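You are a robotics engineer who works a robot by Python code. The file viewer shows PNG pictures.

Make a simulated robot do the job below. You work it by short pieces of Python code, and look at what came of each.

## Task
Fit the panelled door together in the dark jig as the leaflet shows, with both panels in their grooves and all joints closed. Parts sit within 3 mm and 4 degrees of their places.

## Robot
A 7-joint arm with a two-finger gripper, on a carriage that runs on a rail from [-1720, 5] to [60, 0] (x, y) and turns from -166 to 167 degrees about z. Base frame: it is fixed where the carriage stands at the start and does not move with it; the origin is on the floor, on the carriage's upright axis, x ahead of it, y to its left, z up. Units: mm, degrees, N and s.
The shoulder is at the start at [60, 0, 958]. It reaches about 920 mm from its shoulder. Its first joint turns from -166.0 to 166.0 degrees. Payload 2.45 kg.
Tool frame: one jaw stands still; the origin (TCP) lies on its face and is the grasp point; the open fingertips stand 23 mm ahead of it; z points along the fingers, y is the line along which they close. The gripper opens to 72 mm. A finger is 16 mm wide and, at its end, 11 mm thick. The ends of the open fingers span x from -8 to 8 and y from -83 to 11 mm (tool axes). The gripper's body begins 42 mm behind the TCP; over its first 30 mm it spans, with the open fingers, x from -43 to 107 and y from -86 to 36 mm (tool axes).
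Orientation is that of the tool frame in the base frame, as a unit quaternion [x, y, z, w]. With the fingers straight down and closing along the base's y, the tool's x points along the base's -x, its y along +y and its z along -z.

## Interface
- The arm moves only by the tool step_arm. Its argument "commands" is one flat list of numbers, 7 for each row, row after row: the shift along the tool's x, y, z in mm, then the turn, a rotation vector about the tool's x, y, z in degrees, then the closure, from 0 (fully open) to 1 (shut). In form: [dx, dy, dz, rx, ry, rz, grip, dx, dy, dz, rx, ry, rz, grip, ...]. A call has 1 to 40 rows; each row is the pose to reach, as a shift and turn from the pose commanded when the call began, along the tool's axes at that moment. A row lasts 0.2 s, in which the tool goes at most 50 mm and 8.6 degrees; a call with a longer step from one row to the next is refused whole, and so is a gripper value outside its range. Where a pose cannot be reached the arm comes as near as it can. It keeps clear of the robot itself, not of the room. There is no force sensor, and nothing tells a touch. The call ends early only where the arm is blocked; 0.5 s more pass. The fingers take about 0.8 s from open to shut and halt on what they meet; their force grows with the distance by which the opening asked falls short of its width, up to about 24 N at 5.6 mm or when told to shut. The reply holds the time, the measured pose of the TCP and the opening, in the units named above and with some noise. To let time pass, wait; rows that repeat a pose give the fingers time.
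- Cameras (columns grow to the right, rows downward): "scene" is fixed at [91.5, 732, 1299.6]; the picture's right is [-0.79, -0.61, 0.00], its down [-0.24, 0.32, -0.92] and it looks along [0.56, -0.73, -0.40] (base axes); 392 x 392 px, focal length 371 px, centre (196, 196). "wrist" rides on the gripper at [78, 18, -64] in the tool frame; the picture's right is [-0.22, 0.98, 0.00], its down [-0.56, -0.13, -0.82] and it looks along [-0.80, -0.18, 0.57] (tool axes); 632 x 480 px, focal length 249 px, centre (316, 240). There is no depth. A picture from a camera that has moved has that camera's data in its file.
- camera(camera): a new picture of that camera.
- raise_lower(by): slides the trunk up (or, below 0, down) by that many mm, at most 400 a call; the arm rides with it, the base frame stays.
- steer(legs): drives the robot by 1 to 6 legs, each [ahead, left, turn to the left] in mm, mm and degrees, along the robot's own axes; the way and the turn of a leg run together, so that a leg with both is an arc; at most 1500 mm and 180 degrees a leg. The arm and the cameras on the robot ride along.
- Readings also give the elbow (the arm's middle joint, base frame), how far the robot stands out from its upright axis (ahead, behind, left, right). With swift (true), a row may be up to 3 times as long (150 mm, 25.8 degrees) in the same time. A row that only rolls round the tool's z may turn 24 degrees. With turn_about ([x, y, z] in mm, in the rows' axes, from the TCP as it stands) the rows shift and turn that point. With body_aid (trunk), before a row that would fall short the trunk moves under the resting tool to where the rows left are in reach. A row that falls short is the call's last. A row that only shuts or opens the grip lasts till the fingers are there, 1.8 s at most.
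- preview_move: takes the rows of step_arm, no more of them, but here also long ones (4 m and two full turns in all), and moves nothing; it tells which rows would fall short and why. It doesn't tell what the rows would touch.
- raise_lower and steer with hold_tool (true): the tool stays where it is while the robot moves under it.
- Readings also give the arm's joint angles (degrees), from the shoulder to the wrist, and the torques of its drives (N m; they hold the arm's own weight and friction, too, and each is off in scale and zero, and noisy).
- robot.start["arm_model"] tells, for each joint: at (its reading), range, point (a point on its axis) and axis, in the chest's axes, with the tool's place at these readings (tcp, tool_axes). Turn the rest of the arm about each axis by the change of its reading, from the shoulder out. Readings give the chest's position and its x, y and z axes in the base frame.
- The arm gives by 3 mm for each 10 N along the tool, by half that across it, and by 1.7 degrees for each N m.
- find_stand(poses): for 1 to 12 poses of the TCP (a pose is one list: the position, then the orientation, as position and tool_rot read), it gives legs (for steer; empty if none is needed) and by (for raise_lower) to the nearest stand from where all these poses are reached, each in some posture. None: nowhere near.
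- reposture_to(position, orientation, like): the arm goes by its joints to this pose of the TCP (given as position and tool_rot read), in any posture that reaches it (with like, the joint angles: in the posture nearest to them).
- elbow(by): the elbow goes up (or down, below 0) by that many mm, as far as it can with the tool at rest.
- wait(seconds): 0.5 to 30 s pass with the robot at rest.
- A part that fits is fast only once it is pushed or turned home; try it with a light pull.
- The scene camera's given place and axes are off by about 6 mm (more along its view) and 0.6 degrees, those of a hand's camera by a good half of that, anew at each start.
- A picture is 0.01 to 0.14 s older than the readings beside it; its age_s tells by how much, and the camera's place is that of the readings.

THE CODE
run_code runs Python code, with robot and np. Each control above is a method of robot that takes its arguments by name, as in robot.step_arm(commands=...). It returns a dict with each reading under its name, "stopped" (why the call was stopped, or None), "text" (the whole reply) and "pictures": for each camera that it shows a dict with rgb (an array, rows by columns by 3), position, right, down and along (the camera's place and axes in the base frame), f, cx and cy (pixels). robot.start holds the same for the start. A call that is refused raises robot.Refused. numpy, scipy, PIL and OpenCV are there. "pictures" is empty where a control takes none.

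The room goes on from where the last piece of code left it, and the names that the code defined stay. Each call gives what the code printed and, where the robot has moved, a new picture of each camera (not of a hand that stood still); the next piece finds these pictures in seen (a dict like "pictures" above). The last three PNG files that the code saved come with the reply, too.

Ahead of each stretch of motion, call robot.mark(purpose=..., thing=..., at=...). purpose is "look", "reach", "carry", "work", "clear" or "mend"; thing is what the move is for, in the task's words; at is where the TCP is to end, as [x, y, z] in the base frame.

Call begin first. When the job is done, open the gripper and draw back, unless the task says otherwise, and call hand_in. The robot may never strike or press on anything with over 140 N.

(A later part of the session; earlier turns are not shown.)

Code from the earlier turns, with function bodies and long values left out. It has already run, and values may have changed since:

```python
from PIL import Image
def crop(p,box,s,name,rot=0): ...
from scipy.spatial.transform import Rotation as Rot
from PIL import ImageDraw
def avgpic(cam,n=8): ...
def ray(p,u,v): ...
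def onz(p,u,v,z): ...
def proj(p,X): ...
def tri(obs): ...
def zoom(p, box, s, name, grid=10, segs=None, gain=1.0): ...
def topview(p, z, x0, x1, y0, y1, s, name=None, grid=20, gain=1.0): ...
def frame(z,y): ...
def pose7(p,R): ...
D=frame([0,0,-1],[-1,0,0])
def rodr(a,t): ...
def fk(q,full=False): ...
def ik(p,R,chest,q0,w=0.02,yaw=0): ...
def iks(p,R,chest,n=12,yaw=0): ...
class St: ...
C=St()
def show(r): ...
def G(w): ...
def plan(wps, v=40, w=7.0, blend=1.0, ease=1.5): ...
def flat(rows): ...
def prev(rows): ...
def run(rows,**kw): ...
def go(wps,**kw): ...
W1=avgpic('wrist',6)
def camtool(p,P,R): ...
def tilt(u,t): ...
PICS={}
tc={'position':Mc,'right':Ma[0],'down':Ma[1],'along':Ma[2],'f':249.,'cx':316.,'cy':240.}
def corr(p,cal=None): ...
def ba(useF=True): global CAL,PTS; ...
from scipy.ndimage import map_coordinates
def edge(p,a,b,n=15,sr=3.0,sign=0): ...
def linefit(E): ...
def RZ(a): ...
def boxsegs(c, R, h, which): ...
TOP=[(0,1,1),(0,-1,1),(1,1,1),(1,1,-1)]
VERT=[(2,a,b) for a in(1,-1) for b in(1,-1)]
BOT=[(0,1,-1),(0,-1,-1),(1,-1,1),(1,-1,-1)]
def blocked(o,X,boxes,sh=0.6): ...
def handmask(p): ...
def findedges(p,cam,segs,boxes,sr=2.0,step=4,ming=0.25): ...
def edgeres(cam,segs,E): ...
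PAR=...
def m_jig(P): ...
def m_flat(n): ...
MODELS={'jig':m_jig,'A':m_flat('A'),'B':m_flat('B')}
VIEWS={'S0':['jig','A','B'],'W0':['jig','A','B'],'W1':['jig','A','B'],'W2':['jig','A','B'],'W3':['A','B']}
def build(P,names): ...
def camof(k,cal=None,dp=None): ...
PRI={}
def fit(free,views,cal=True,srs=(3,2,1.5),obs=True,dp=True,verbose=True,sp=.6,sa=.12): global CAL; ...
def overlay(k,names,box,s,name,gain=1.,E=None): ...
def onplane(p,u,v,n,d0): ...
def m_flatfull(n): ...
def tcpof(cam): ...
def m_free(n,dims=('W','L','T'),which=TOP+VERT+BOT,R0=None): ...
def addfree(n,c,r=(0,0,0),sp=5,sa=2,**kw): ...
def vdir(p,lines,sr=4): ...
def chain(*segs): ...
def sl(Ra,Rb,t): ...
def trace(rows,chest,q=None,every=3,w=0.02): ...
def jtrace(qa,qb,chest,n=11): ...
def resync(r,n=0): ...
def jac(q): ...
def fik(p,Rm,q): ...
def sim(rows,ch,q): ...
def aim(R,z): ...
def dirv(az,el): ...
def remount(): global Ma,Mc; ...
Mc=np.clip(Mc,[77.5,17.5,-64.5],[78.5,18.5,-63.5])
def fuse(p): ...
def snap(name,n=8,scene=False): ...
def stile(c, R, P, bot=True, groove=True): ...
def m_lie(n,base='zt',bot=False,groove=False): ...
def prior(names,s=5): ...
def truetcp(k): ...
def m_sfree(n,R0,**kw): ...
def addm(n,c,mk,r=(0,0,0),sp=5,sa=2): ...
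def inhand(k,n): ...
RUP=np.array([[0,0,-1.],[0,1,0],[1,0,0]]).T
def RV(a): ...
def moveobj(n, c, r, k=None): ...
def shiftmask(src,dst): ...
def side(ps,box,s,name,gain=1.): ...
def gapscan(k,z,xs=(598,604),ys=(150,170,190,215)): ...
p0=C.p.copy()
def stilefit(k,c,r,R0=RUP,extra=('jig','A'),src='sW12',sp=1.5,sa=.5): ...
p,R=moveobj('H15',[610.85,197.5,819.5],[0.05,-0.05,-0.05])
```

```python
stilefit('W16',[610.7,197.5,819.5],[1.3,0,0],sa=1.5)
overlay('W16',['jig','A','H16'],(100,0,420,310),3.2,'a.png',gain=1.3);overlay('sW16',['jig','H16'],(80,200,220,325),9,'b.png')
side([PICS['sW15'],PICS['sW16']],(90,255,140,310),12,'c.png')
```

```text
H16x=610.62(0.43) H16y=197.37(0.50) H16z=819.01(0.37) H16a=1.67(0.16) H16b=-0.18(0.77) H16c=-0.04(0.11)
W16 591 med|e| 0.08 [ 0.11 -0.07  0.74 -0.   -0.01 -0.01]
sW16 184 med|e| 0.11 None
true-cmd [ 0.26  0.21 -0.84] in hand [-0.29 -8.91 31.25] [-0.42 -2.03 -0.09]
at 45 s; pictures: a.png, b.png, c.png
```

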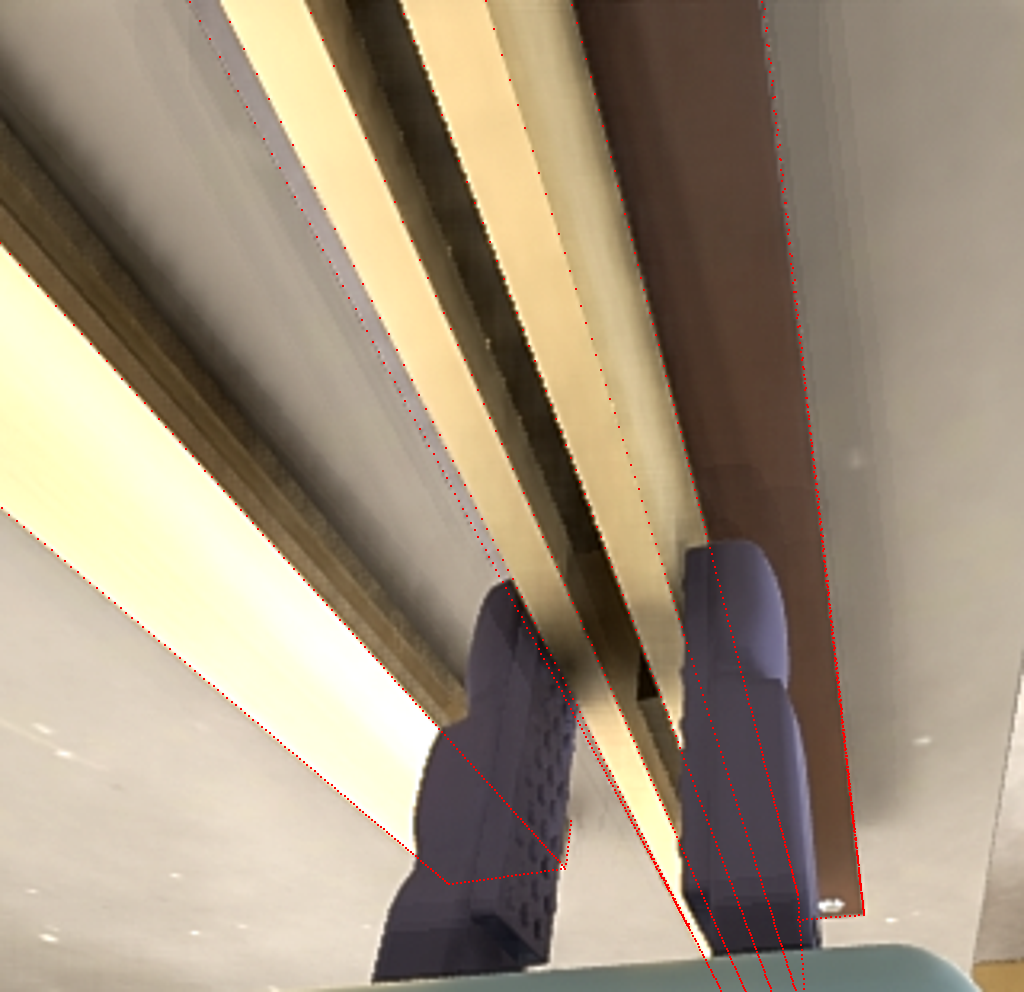

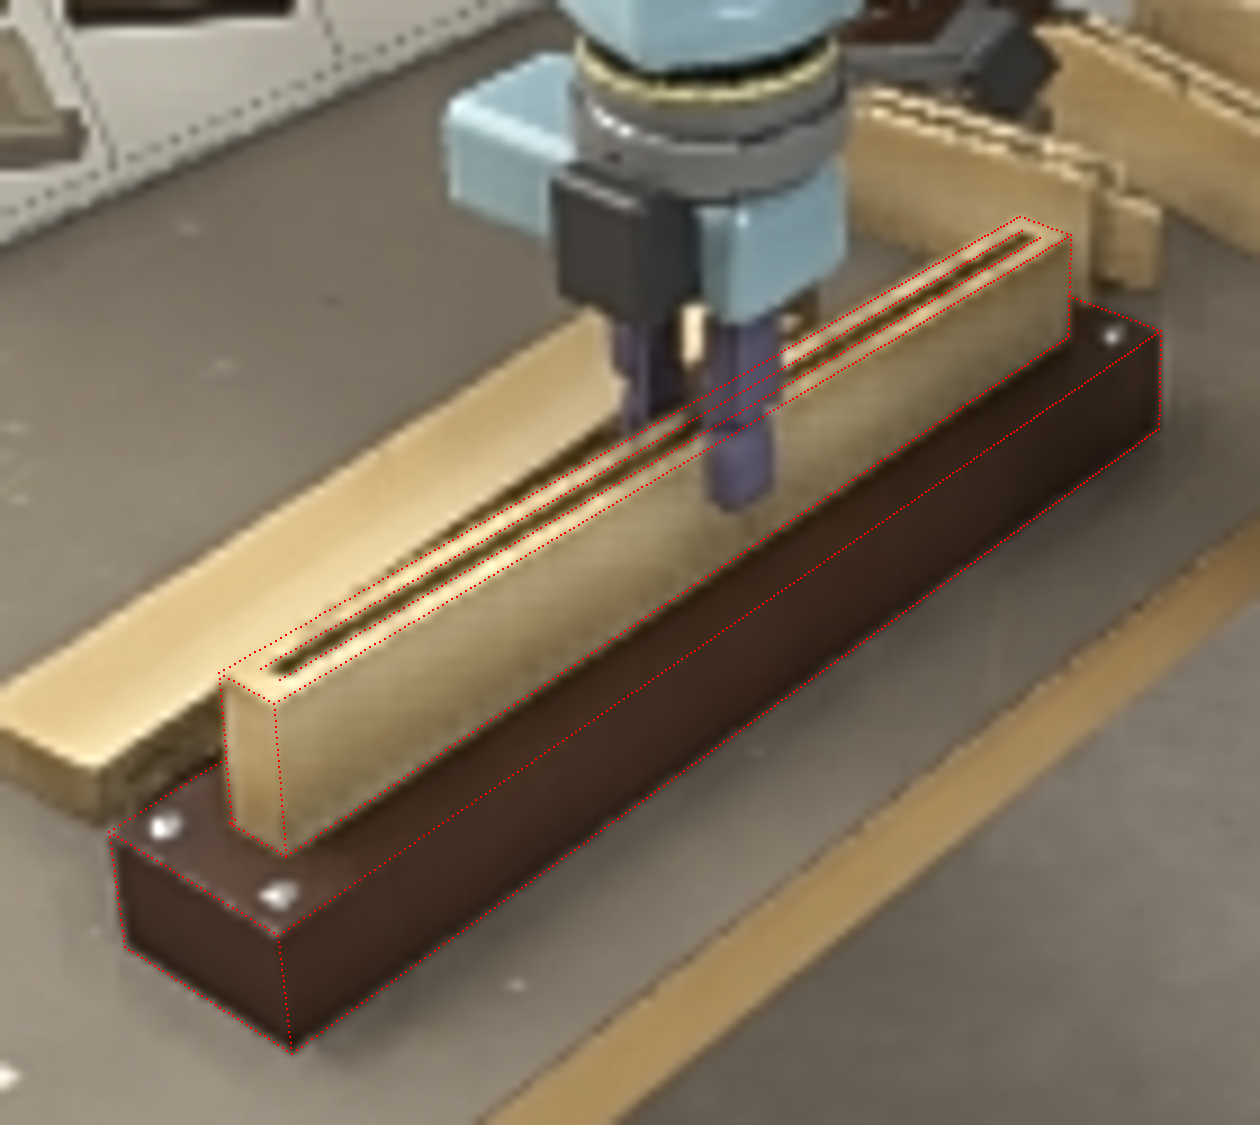

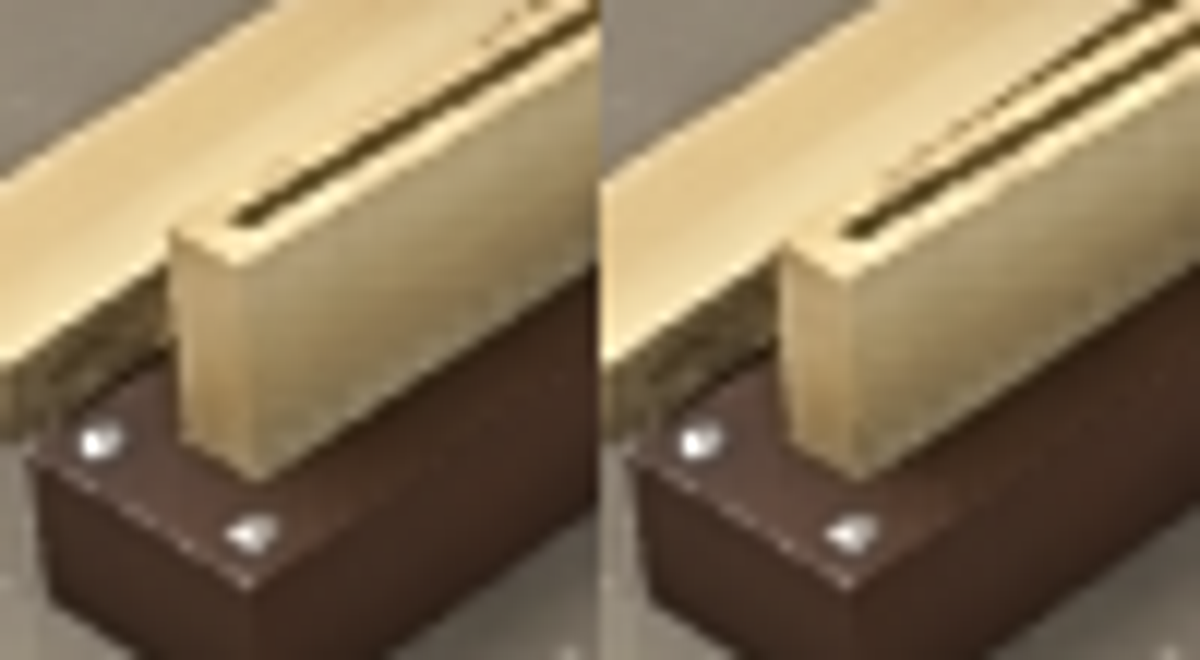

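```python
p1,R1=moveobj('H16',[610.7,197.8,814],[0.1,-0.15,-0.05])
p2,R2=moveobj('H16',[610.7,197.8,803],[0.1,-0.15,-0.05])
r=go([(p1,R1,1,2.5),(p2,R2,1,3.5)],ease=1.2)
W17=snap('W17',8,scene=True);stilefit('W17',[610.8,197.8,804.3],[0,0,0],sa=1)
overlay('sW17',['jig','H17'],(80,200,220,325),9,'b.png')
```

```text
t 46.5 pos [600.5, 197.8, 834.7] err [-0.71 -0.6  -0.3 ] rerr [ 0.1  -0.08 -0.06] w 18.4 stopped None
 q [-34.7, 55.5, -30.0, 74.3, 8.5, 67.0, -106.8] tau [-1.0, -37.07, -2.24, -7.37, 0.22, -0.1, 0.01] chest [-54.3, -0.9, 959.1] elbow [308.0, 188.6, 1164.4]
W17 tcp-cmd [-0.59 -0.36  0.32] [ 0.11 -0.11 -0.07]
H17x=610.50(0.40) H17y=198.19(0.47) H17z=804.39(0.36) H17a=0.09(0.18) H17b=-0.22(0.71) H17c=-0.09(0.12)
W17 610 med|e| 0.09 [ 0.61 -0.04  0.17  0.02  0.02 -0.01]
sW17 188 med|e| 0.11 None
true-cmd [ 0.02 -0.4   0.49] in hand [-1.26 -8.91 31.18] [-0.43 -2.01 -0.09]
at 47 s; pictures: scene, wrist, b.png
```

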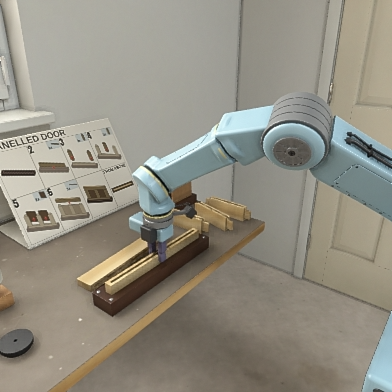

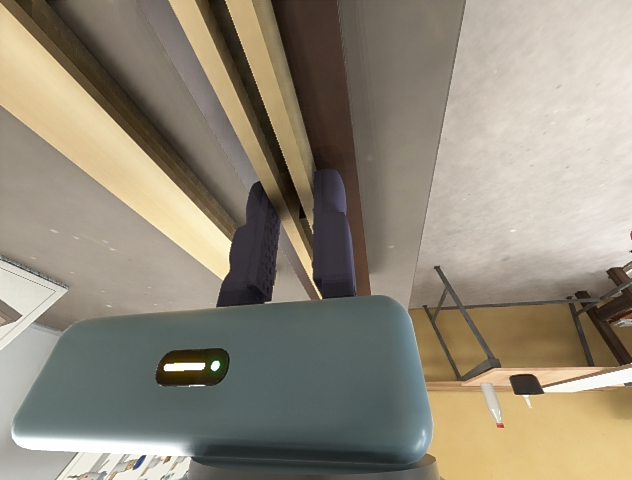

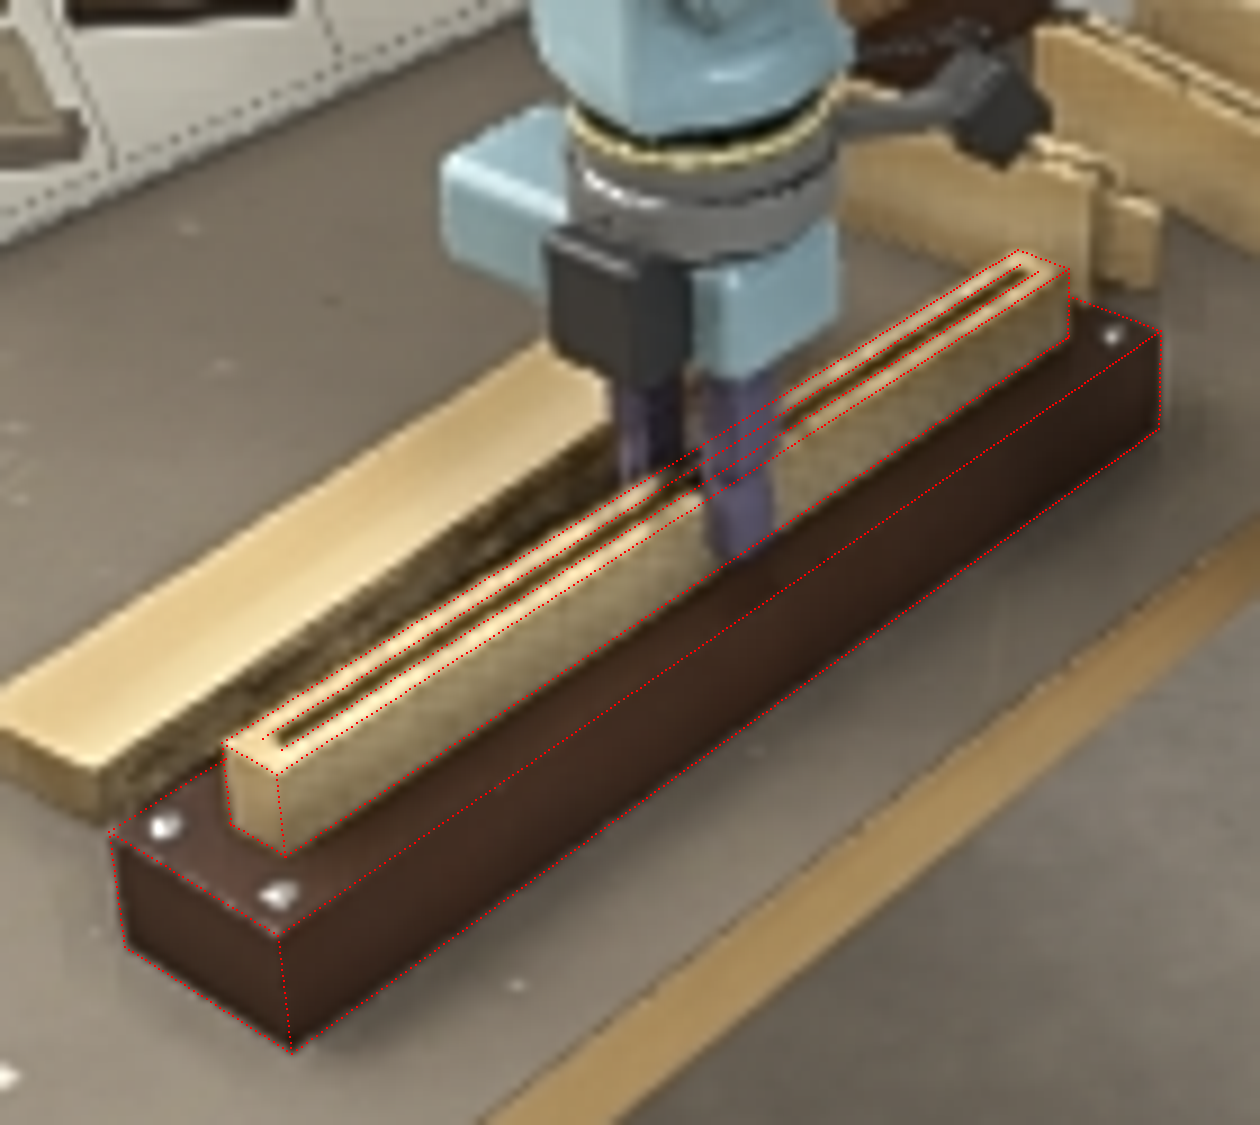

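```python
PAR.update(Lr=130.,Lt=22.,Wt=29.,Tt=6.,gd=8.)
def rail(c,R,P,lying=False,both=False):
    # local x: length; y: thickness; z: width (groove at +z)
    h=np.array([P['Lr'],P['T'],P['W']])/2
    sg=boxsegs(c,R,h,[(0,1,1),(0,-1,1)]+VERT+([] if lying else [(0,1,-1),(0,-1,-1),(1,-1,1),(1,-1,-1)]))
    sg+=boxsegs(c,R,np.array([h[0],P['G']/2,h[2]]),[(0,1,1),(0,-1,1)]+([(0,1,-1),(0,-1,-1)] if both and not lying else []))
    lip=(P['T']-P['G'])/4;bx=[(c,R,np.array([h[0],h[1],h[2]-P['gd']]))]
    for s in(1,-1):
        cl=c+R[:,1]*s*(h[1]-lip);hl=np.array([h[0],lip,h[2]]);bx.append((cl,R,hl));sg+=boxsegs(cl,R,hl,[(1,1,1),(1,1,-1)])
        ctn=c+R[:,0]*s*(h[0]+P['Lt']/2);ht=np.array([P['Lt'],P['Tt'],P['Wt']])/2;bx.append((ctn,R,ht))
        sg+=boxsegs(ctn,R,ht,[(0,1,1),(0,-1,1),(0,1,-1),(0,-1,-1),(1,1,s),(1,-1,s),(2,s,1),(2,s,-1)])
    if not both: bx.append((c-R[:,2]*(h[2]-P['gd']/2),R,np.array([h[0],h[1],P['gd']/2])))
    return sg,bx
def m_rail(n): return lambda P: rail(np.array([P[n+'x'],P[n+'y'],P['zt']+P['W']/2]),RZ(P[n+'a']).as_matrix(),P,True)
c0=camof('W0')
for n,(a,b) in {'R1':((494.5,183.5),(478.5,227.5)),'R2':((468.5,167.5),(436,219)),'R3':((414,172),(408.5,220.5))}.items():
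    A_,B_=onz(c0,*a,815),onz(c0,*b,815);m=(A_+B_)/2;ang=np.degrees(np.arctan2(*(B_-A_)[1::-1]));print(n,A_,B_,np.linalg.norm(B_-A_),ang)
    PAR.update({n+'x':m[0],n+'y':m[1],n+'a':ang});MODELS[n]=m_rail(n)
RK=[n+a for n in('R1','R2','R3') for a in'xya'];prior(RK+['Lr','Lt','Wt'],4);PRI['Tt']=(6,.3)
V={'W0':['R1','R2','R3'],'W1':['R1','R2','R3'],'S0':['R1','R2','R3'],'W2':['R1']}
E=fit(RK+['Lr','Lt','Wt','Tt'],V,cal=False,obs=False,dp=False,srs=(2.5,1.5,1.2))
overlay('W1',V['W1'],(392,100,520,220),9,'a.png',gain=1.3);overlay('W2',['R1'],(150,0,320,140),7,'b.png');zoom(W1,(395,105,520,170),10,'c.png',gain=1.6,grid=0)
```

```text
R1 [639.67 -27.86 815.  ] [772.08 -17.67 815.  ] 132.79568293156404 4.402319488796619
R2 [591.78 -82.31 815.  ] [ 721.6  -113.36  815.  ] 133.47737819960992 -13.450607626905477
R3 [ 582.11 -170.12  815.  ] [ 714.46 -169.47  815.  ] 132.35634008790834 0.28316868223700165
R1x=706.48(0.15) R1y=-22.93(0.05) R1a=3.72(0.05) R2x=655.07(0.20) R2y=-97.32(0.09) R2a=-13.45(0.09) R3x=650.41(0.35) R3y=-169.80(0.10) R3a=-0.19(0.09) Lr=128.97(0.28) Lt=19.07(0.25) Wt=29.15(0.31) Tt=5.73(0.12)
W0 232 med|e| 0.14 [-0.03  0.09  0.39  0.05 -0.11  0.06]
W1 289 med|e| 0.13 [-0.05 -0.15 -0.17 -0.04  0.01  0.  ]
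S0 200 med|e| 0.44 None
W2 181 med|e| 0.16 [ 0.56 -0.04  0.17 -0.04 -0.03  0.  ]
at 47 s; pictures: a.png, b.png, c.png
```

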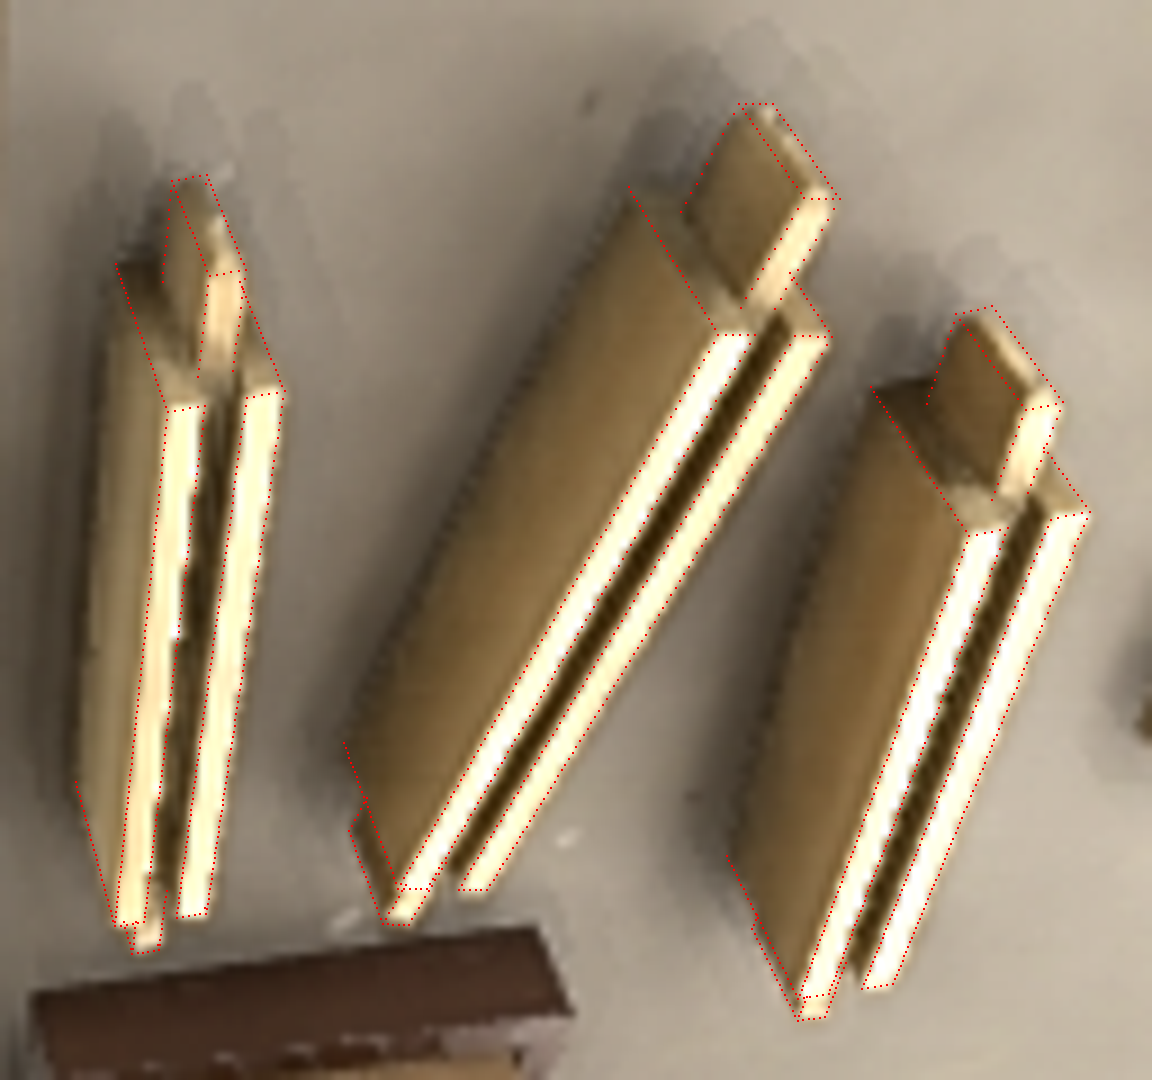

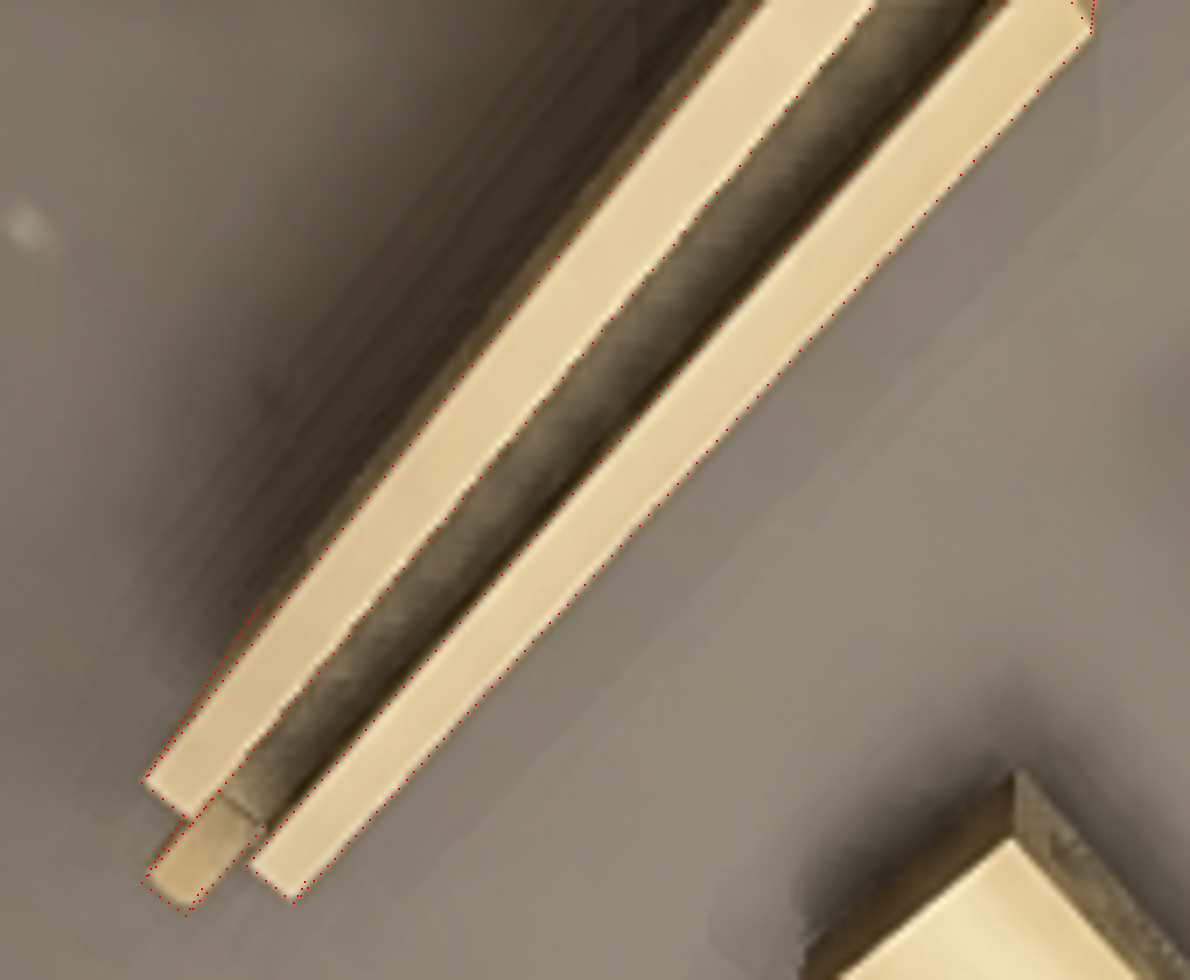

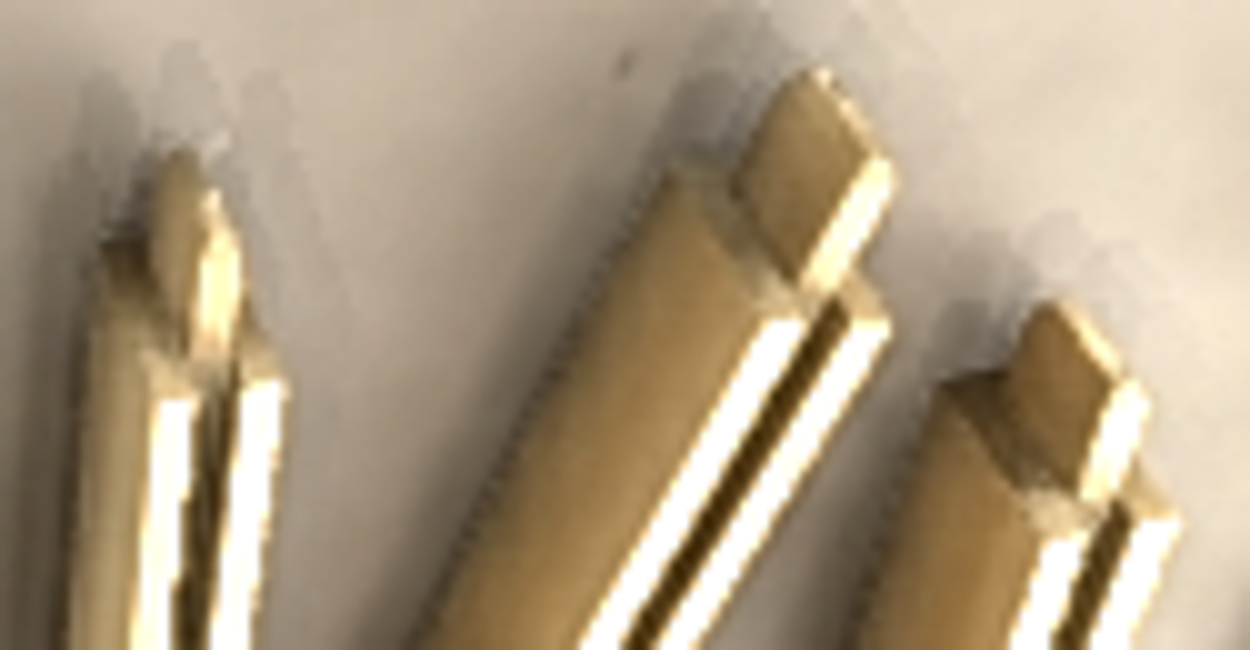

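```python
ct=corr(tc)
print('body edge',[onplane(ct,u,v,[0,0,1],-42).round(1) for u,v in[(380,296),(200,310),(80,321)]])
def boxpts(c,R,h,st=6):
    g=[np.linspace(-a,a,max(2,int(2*a/st)+1)) for a in h];X=np.stack(np.meshgrid(*g,indexing='ij'),-1).reshape(-1,3)
    X=X[(np.abs(np.abs(X)-h)<1e-6).any(1)];return np.array(c)+X@np.array(R).T
def bb(x0,x1,y0,y1,z0,z1): return (np.array([x0+x1,y0+y1,z0+z1])/2,np.eye(3),np.abs(np.array([x1-x0,y1-y0,z1-z0]))/2)
Rc_=np.stack([ct['right'],ct['down'],ct['along']],1)
HB={'body':bb(-22,22,-86,36,-42,-76),'black':bb(-43,-20,-24,14,-42,-80),'cam':(Mc-ct['along']*12,Rc_,np.array([14,14,14.])),'arm':bb(35,85,0,22,-72,-92)}
def cyl(r,z0,z1,st=10): return np.array([[r*np.cos(a),r*np.sin(a),z] for a in np.arange(0,6.28,.25) for z in np.arange(z1,z0+.1,st)])
def handpts(w):
    d={k:boxpts(*b) for k,b in HB.items()}
    d['fix']=np.vstack([boxpts(*bb(-8,8,0,11,23,5),4),boxpts(*bb(-8.5,8.5,0,15,5,-42),5)])
    d['mov']=np.vstack([boxpts(*bb(-8,8,-w,-w-11,23,5),4),boxpts(*bb(-8.5,8.5,-w,-w-18,5,-42),5)])
    d['flange']=cyl(40,-74,-104);d['wrist']=cyl(48,-110,-220)
    return d
def drawhand(k,sk,box,s,name):
    P,R=truetcp(k);cam=camof(sk);im=Image.fromarray(PICS[sk]['rgb']).crop(box);im=im.resize((int(im.width*s),int(im.height*s)),Image.BICUBIC);d=ImageDraw.Draw(im)
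    for n,b in HB.items():
        for a,b_ in boxsegs(*b,TOP+BOT+VERT):
            q=(proj(cam,P+R.apply([a,b_]))-box[:2])*s;d.line([tuple(q[0]),tuple(q[1])],fill=(255,0,0))
    for u,v in (proj(cam,P+R.apply(np.vstack([cyl(40,-74,-104),cyl(48,-110,-220,22)])))-box[:2])*s: d.point((u,v),fill=(0,0,255))
    im.save(name)
drawhand('W17','sW17',(115,150,215,270),9,'a.png');drawhand('W10','sW10',(170,235,290,345),9,'b.png');drawhand('W8','sW8',(135,150,235,275),9,'c.png')
```

```text
body edge [array([ 17. ,  21.3, -42. ]), array([ 17.1, -30.9, -42. ]), array([ 15.7, -76.9, -42. ])]
at 47 s; pictures: a.png, b.png, c.png
```

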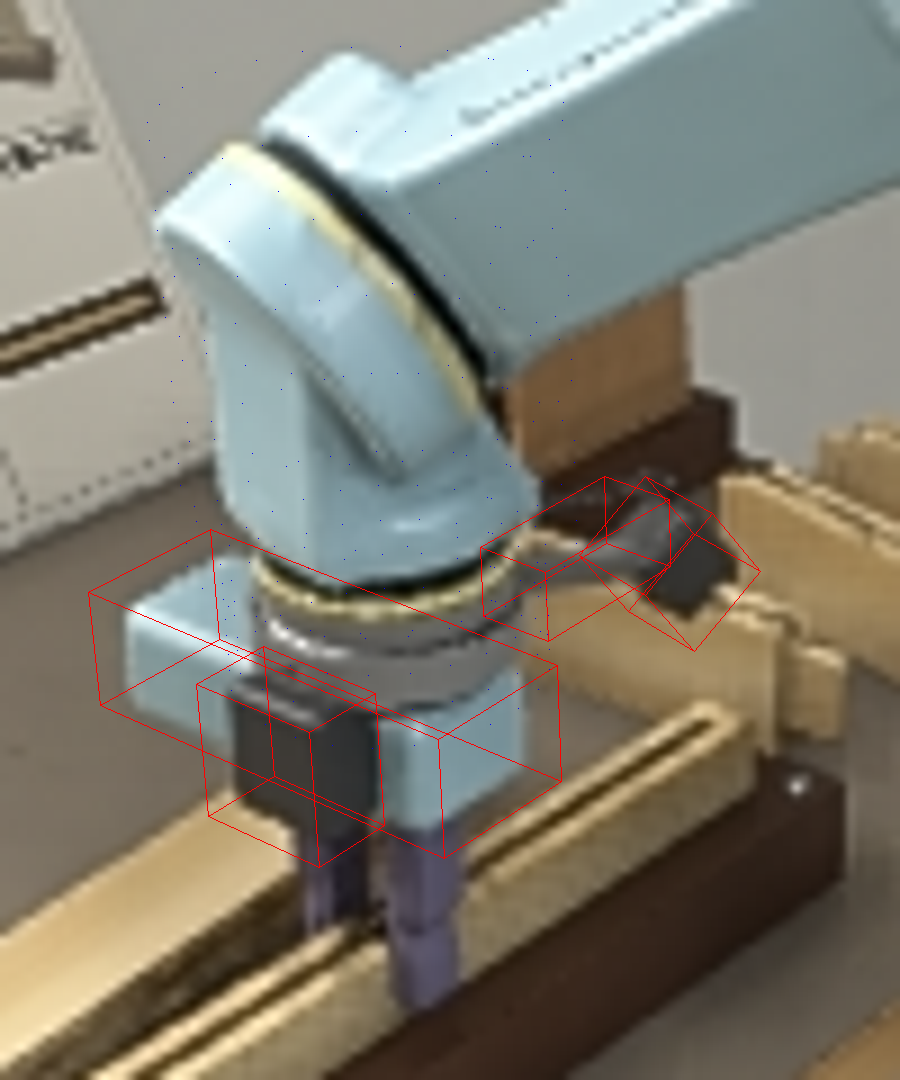

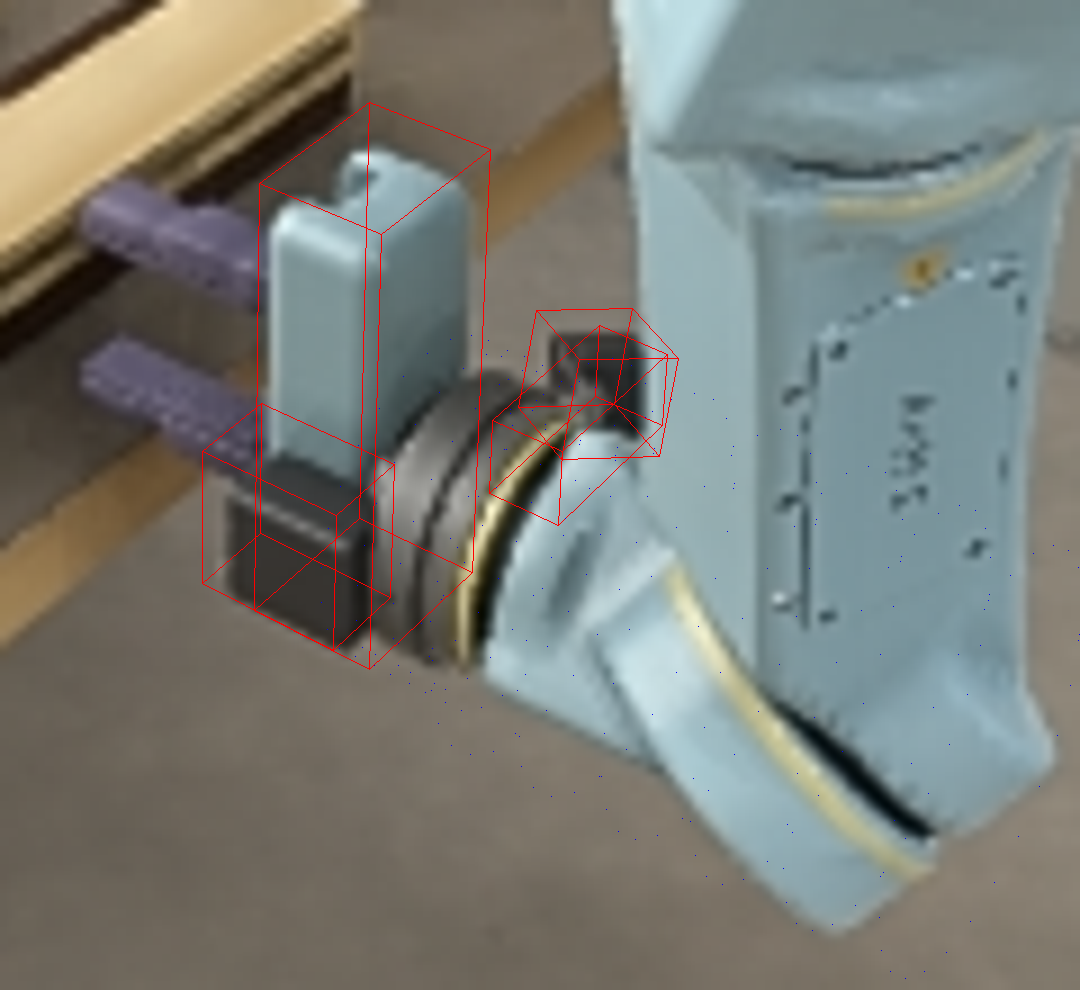

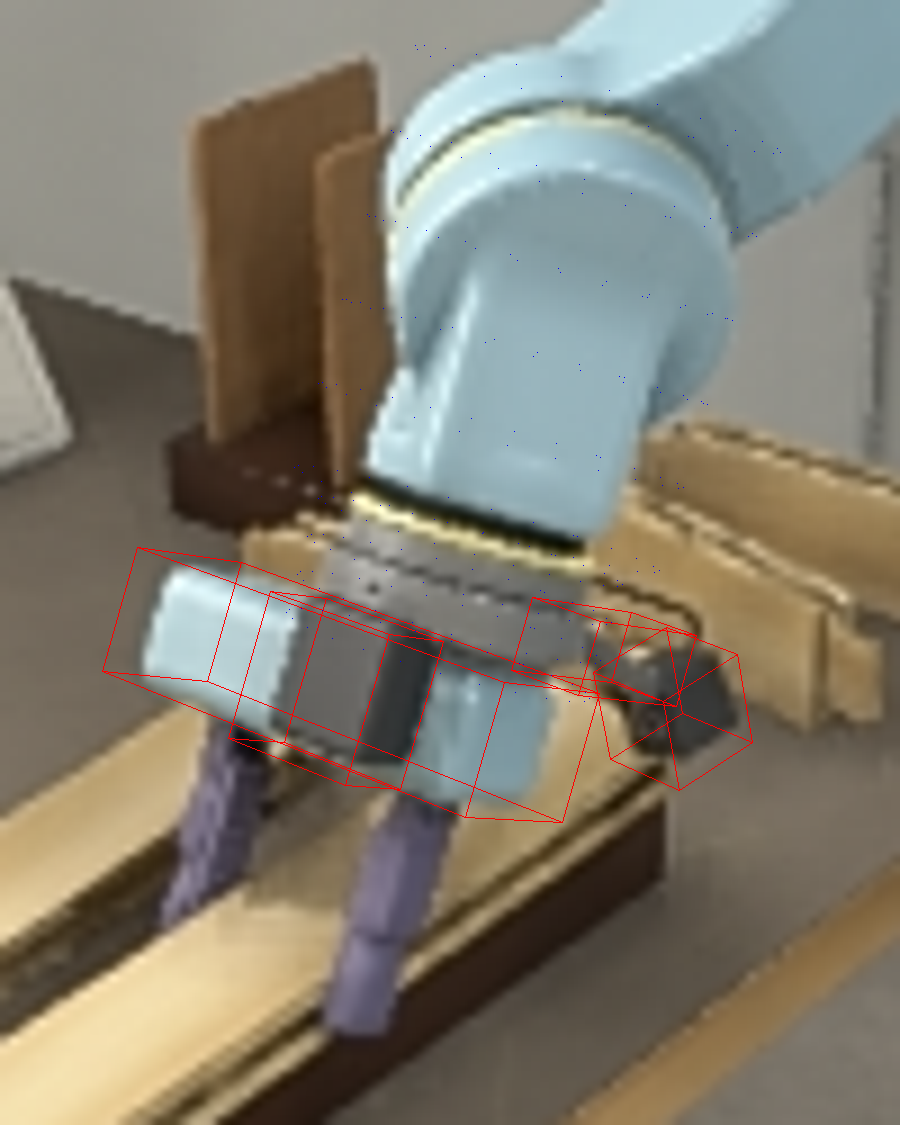

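```python
HB['body']=bb(-18,18,-86,33,-42,-76);HB['cam']=(Mc-ct['along']*12,Rc_,np.array([13,13,13.]))
PAR.update(Sx=610.7,Sy=198.0,Sz=804.4,Sa=0.,Sb=0.,Sc=-0.1);MODELS['S']=m_sfree('S',RUP)
OBST={'table':[bb(531,1100,-200,900,740,770)],'jig':MODELS['jig'](PAR)[1],'S':MODELS['S'](PAR)[1],'A':MODELS['A'](PAR)[1],
 'rack':[bb(785,885,-190,-64,770,798)],'P1':[bb(801,808,-175,-77,775,921)],'P2':[bb(860,867,-175,-77,775,921)],
 'leaf':[(np.array([1035,115,890.]),Rot.from_euler('y',32,degrees=True).as_matrix(),np.array([6,215,150.]))]}
for n in('R1','R2','R3'): OBST[n]=MODELS[n](PAR)[1]
def sdist(X,b):
    q=np.abs((X-b[0])@b[1])-b[2];return np.linalg.norm(np.maximum(q,0),axis=1)+np.minimum(q.max(1),0)
def clear(rows,skip=(),held=None,Qs=None,ch=None,thr=25,wmin=0):
    best={}
    for i,(p,R,g) in enumerate(rows):
        parts={k:p+R.apply(v) for k,v in handpts(max(wmin,72*(1-g))).items()}
        if held is not None: parts['held']=p+R.apply(held)
        rad={}
        if Qs is not None:
            js=fk(Qs[i+1],True)[2]+ch;parts['fore']=np.linspace(js[3],js[5],25);rad['fore']=52
        for k,X in parts.items():
            for o,bs in OBST.items():
                if o in skip or (k,o) in skip: continue
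                d=min(sdist(X,b).min() for b in bs)-rad.get(k,0)
                if d<best.get((k,o),(thr,))[0]: best[(k,o)]=(round(float(d),1),i)
    print('  clear:',sorted(best.items(),key=lambda a:a[1])[:12])
def check(rows,ch=None,q=None,every=4,**kw):
    ch=np.array(C.last['chest position']) if ch is None else np.array(ch,float);q=np.array(C.last['joint angles']) if q is None else q
    Qs,marg,e=sim(rows,ch,q);print('  rows',len(rows),'margin',marg.round(0),'maxstep',np.abs(np.diff(Qs,axis=0)).max(0).round(0),'err',round(e,1));print('  end q',Qs[-1].round(0))
    clear(rows,Qs=Qs,ch=ch,**kw);return Qs[-1]
def railgrasp(n,al,u0,w0,off=0):
    u=RZ(PAR[n+'a']).apply([1,0,0]);nn=RZ(PAR[n+'a']).apply([0,1,0]);c=np.array([PAR[n+'x'],PAR[n+'y'],PAR['zt']+22.5])
    return c-u*(PAR['Lr']/2-u0)+nn*(9.4+off)+[0,0,w0],frame(tilt(u,al),nn),u,nn
def railplace(side,be,u0,w0,yc,dz=0):
    # side=+1: hand leans toward +y (fixed jaw on the near side); -1: toward -y (fixed jaw on the far side)
    R=frame(tilt([0,-side,0],be),[-side,0,0]);return np.array([610.8-side*9.4,yc+side*w0,826.9+PAR['Lr']-u0+dz]),R
g1,Rg1,u1,n1=railgrasp('R1',42,16,13);print(g1)
pre1=g1-Rg1.apply([0,0,72])+n1*5
def from_(p,R,g,f):
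    sv=(C.p,C.R,C.g);C.p,C.R,C.g=np.array(p,float),R,g;out=f();C.p,C.R,C.g=sv;return out
ra=from_(C.p,C.R,G(36),lambda:plan([(C.p+[-3,0,12],C.R,G(36),8),(C.p+[-3,-10,42],C.R,G(36),20),(pre1+[0,60,35],sl(C.R,Rg1,.7),G(36)),(pre1,Rg1,G(36))],w=7))
q=check(ra)
rb=from_(pre1,Rg1,G(36),lambda:plan([(g1+n1*3,Rg1,G(36),16),(g1,Rg1,G(36),3)]));q=check(rb,q=q)
pl,Rl=railplace(-1,48,16,13,325.5,30)
def railpts(al,u0,w0):
    # the rail's surface in the tool frame
    R=frame(tilt([1,0,0],al),[0,1,0]);c=np.array([PAR['Lr']/2-u0,-9.4,-w0])
    return R.inv().apply(np.vstack([boxpts(c,np.eye(3),np.array([PAR['Lr']/2,9.4,22.5])),boxpts(c,np.eye(3),np.array([PAR['Lr']/2+19.5,3,14.5]))]))
rc=from_(g1,Rg1,1,lambda:plan([(g1+[-5,0,45],Rg1,1,14),(g1+[-35,70,135],sl(Rg1,Rl,.3),1),(pl+[0,-25,18],sl(Rg1,Rl,.92),1),(pl,Rl,1,14)],w=6,ease=2))
q=check(rc,q=q,skip=('R1',),held=railpts(42,16,13),wmin=19)
```

```text
[657.49 -16.7  805.5 ]
  rows 19 margin [129.  62. 114.  37.  46.  94.  45.] maxstep [ 4.  2.  4.  3. 18.  5. 12.] err 0.0
  end q [ -17.   42.  -27.  110.  118.   26. -127.]
  clear: [(('fix', 'S'), (0.4, 0)), (('fix', 'jig'), (10.1, 0)), (('mov', 'jig'), (10.6, 0)), (('mov', 'S'), (15.0, 1))]
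  rows 8 margin [147.  66. 120.  37.  45. 138.  45.] maxstep [0. 2. 0. 2. 0. 0. 1.] err 0.0
  end q [ -14.   52.  -25.  100.  119.   26. -125.]
  clear: [(('fix', 'R1'), (-0.1, 7)), (('body', 'R2'), (9.6, 6)), (('mov', 'R2'), (11.7, 7)), (('mov', 'R1'), (13.1, 2)), (('fix', 'table'), (13.1, 7)), (('mov', 'table'), (13.1, 7)), (('cam', 'table'), (13.6, 6)), (('body', 'R1'), (18.7, 7))]
  rows 27 margin [129.  64. 103.  46.  45.  67.  47.] maxstep [ 8.  3. 11.  3. 29. 10. 35.] err 0.0
  end q [-35.  54. -40.  67.  54.  96.  44.]
  clear: [(('held', 'table'), (3.1, 0)), (('held', 'S'), (10.5, 26)), (('body', 'R2'), (12.7, 0)), (('fix', 'table'), (16.1, 0)), (('mov', 'table'), (16.1, 0)), (('cam', 'table'), (16.7, 0))]
at 47 s; pictures: none, as the robot has not moved
```

```python
robot.mark(purpose='work',thing='first stile',at=(C.p+[0,0,-2.5]).tolist())
p0=C.p.copy()
r=run([(p0+[0,0,-1.5],C.R,1),(p0+[0,0,-3],C.R,1)])
robot.mark(purpose='clear',thing='first stile',at=(p0+[-3,0,12]).tolist())
r=run([(p0+[0,0,0.3],C.R,1),(p0+[0,0,0.3],C.R,G(36))])
robot.mark(purpose='reach',thing='end rail',at=g1.tolist())
ra=plan([(C.p+[-3,0,12],C.R,G(36),8),(C.p+[-3,-10,42],C.R,G(36),20),(pre1+[0,60,35],sl(C.R,Rg1,.7),G(36)),(pre1,Rg1,G(36))],w=7)
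pr=prev(ra)
if 'every row' in pr['text']:
    r=run(ra);W18=snap('W18',10,scene=True)
    zoom(W18,(0,0,632,320),2.2,'a.png',grid=20)
```

```text
t 47.2 pos [600.5, 197.7, 834.7] err [-0.71 -0.7   2.7 ] rerr [ 0.1  -0.08 -0.06] w 18.4 stopped None
 q [-34.6, 55.6, -29.9, 74.3, 8.5, 67.0, -106.8] tau [1.52, -31.52, -2.05, -5.91, -0.21, -0.28, -0.07] chest [-54.7, 0.1, 959.8] elbow [308.0, 188.6, 1164.4]
t 47.9 pos [599.1, 198.7, 835.3] err [-2.11  0.3   0.  ] rerr [ 0.1   0.08 -0.06] w 35.4 stopped None
 q [-34.6, 55.4, -29.8, 74.7, 8.6, 66.7, -106.8] tau [0.08, -39.86, -2.65, -8.14, 0.03, -0.11, -0.04] chest [-53.7, 0.2, 959.5] elbow [305.4, 187.0, 1162.5]
19 every row is in reach
t 52.2 pos [607.6, -15.3, 858.4] err [-1.49 -0.46 -0.61] rerr [-0.06  0.01 -0.06] w 35.4 stopped None
 q [-18.1, 42.1, -28.9, 110.6, 117.0, 26.8, -125.6] tau [-0.78, -31.67, -2.57, -7.04, 0.3, 0.19, -0.12] chest [-53.8, 0.3, 959.3] elbow [294.8, 76.0, 1238.9]
W18 tcp-cmd [-0.68  0.33 -0.28] [-0.08  0.08 -0.01]
at 52 s; pictures: scene, wrist, a.png
```

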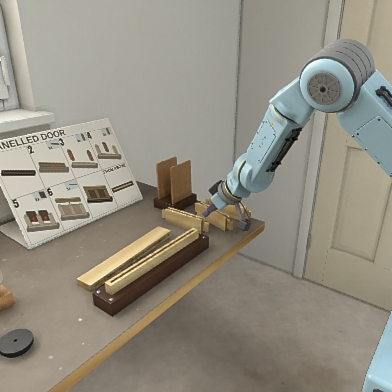

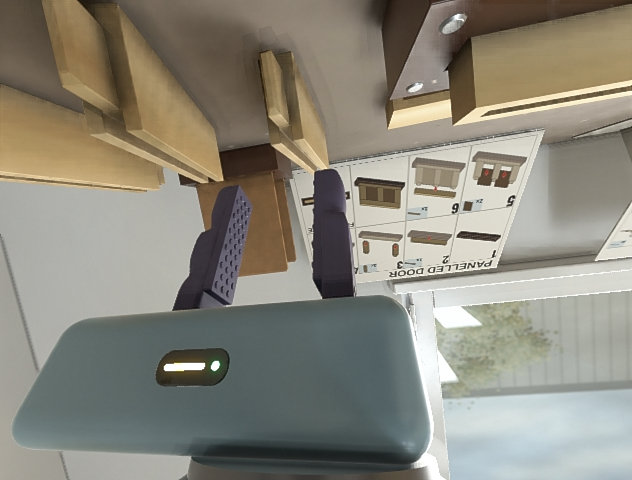

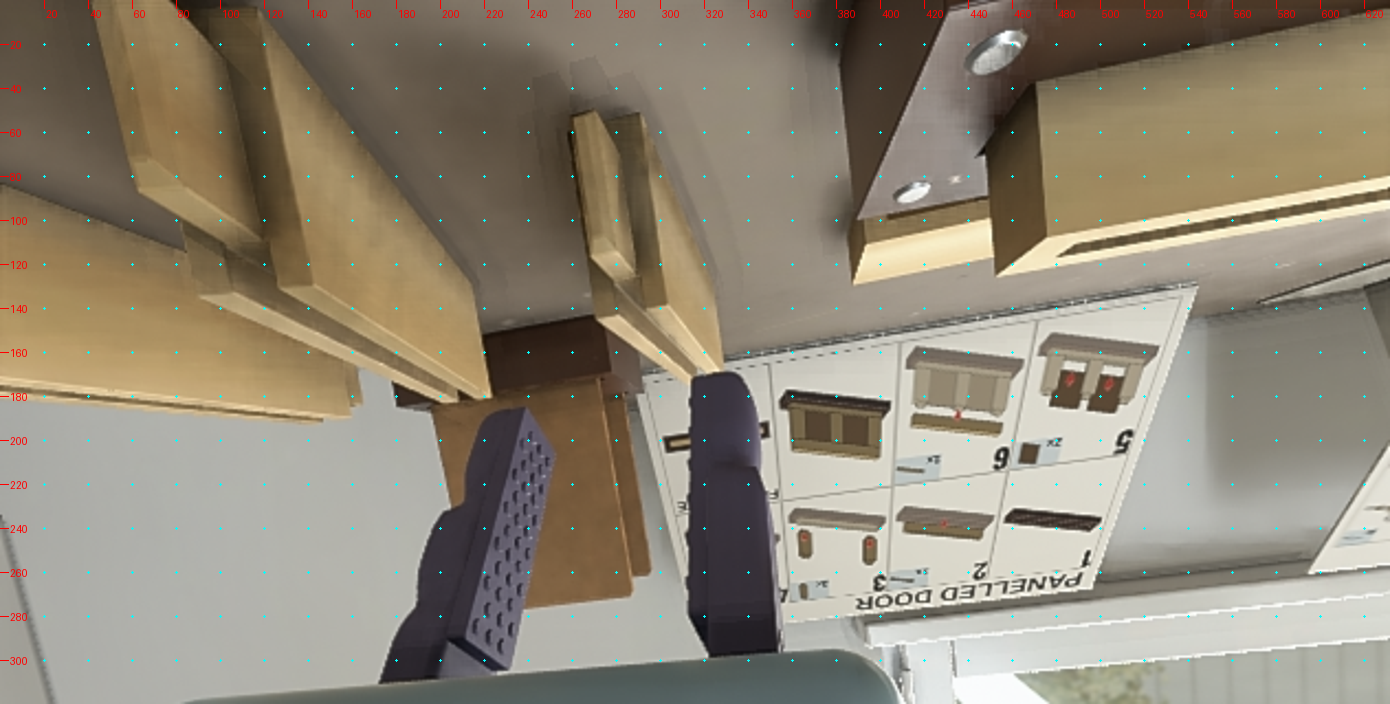

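```python
zoom(W18,(30,0,160,150),7,'a.png',grid=0,gain=1.8);zoom(W18,(245,35,335,175),8,'b.png',grid=0,gain=1.8)
VIEWS['W18']=['jig','S','A','R1','R2','R3']
overlay('W18',VIEWS['W18'],(0,0,632,200),2.4,'c.png')
```

```text
at 52 s; pictures: a.png, b.png, c.png
```

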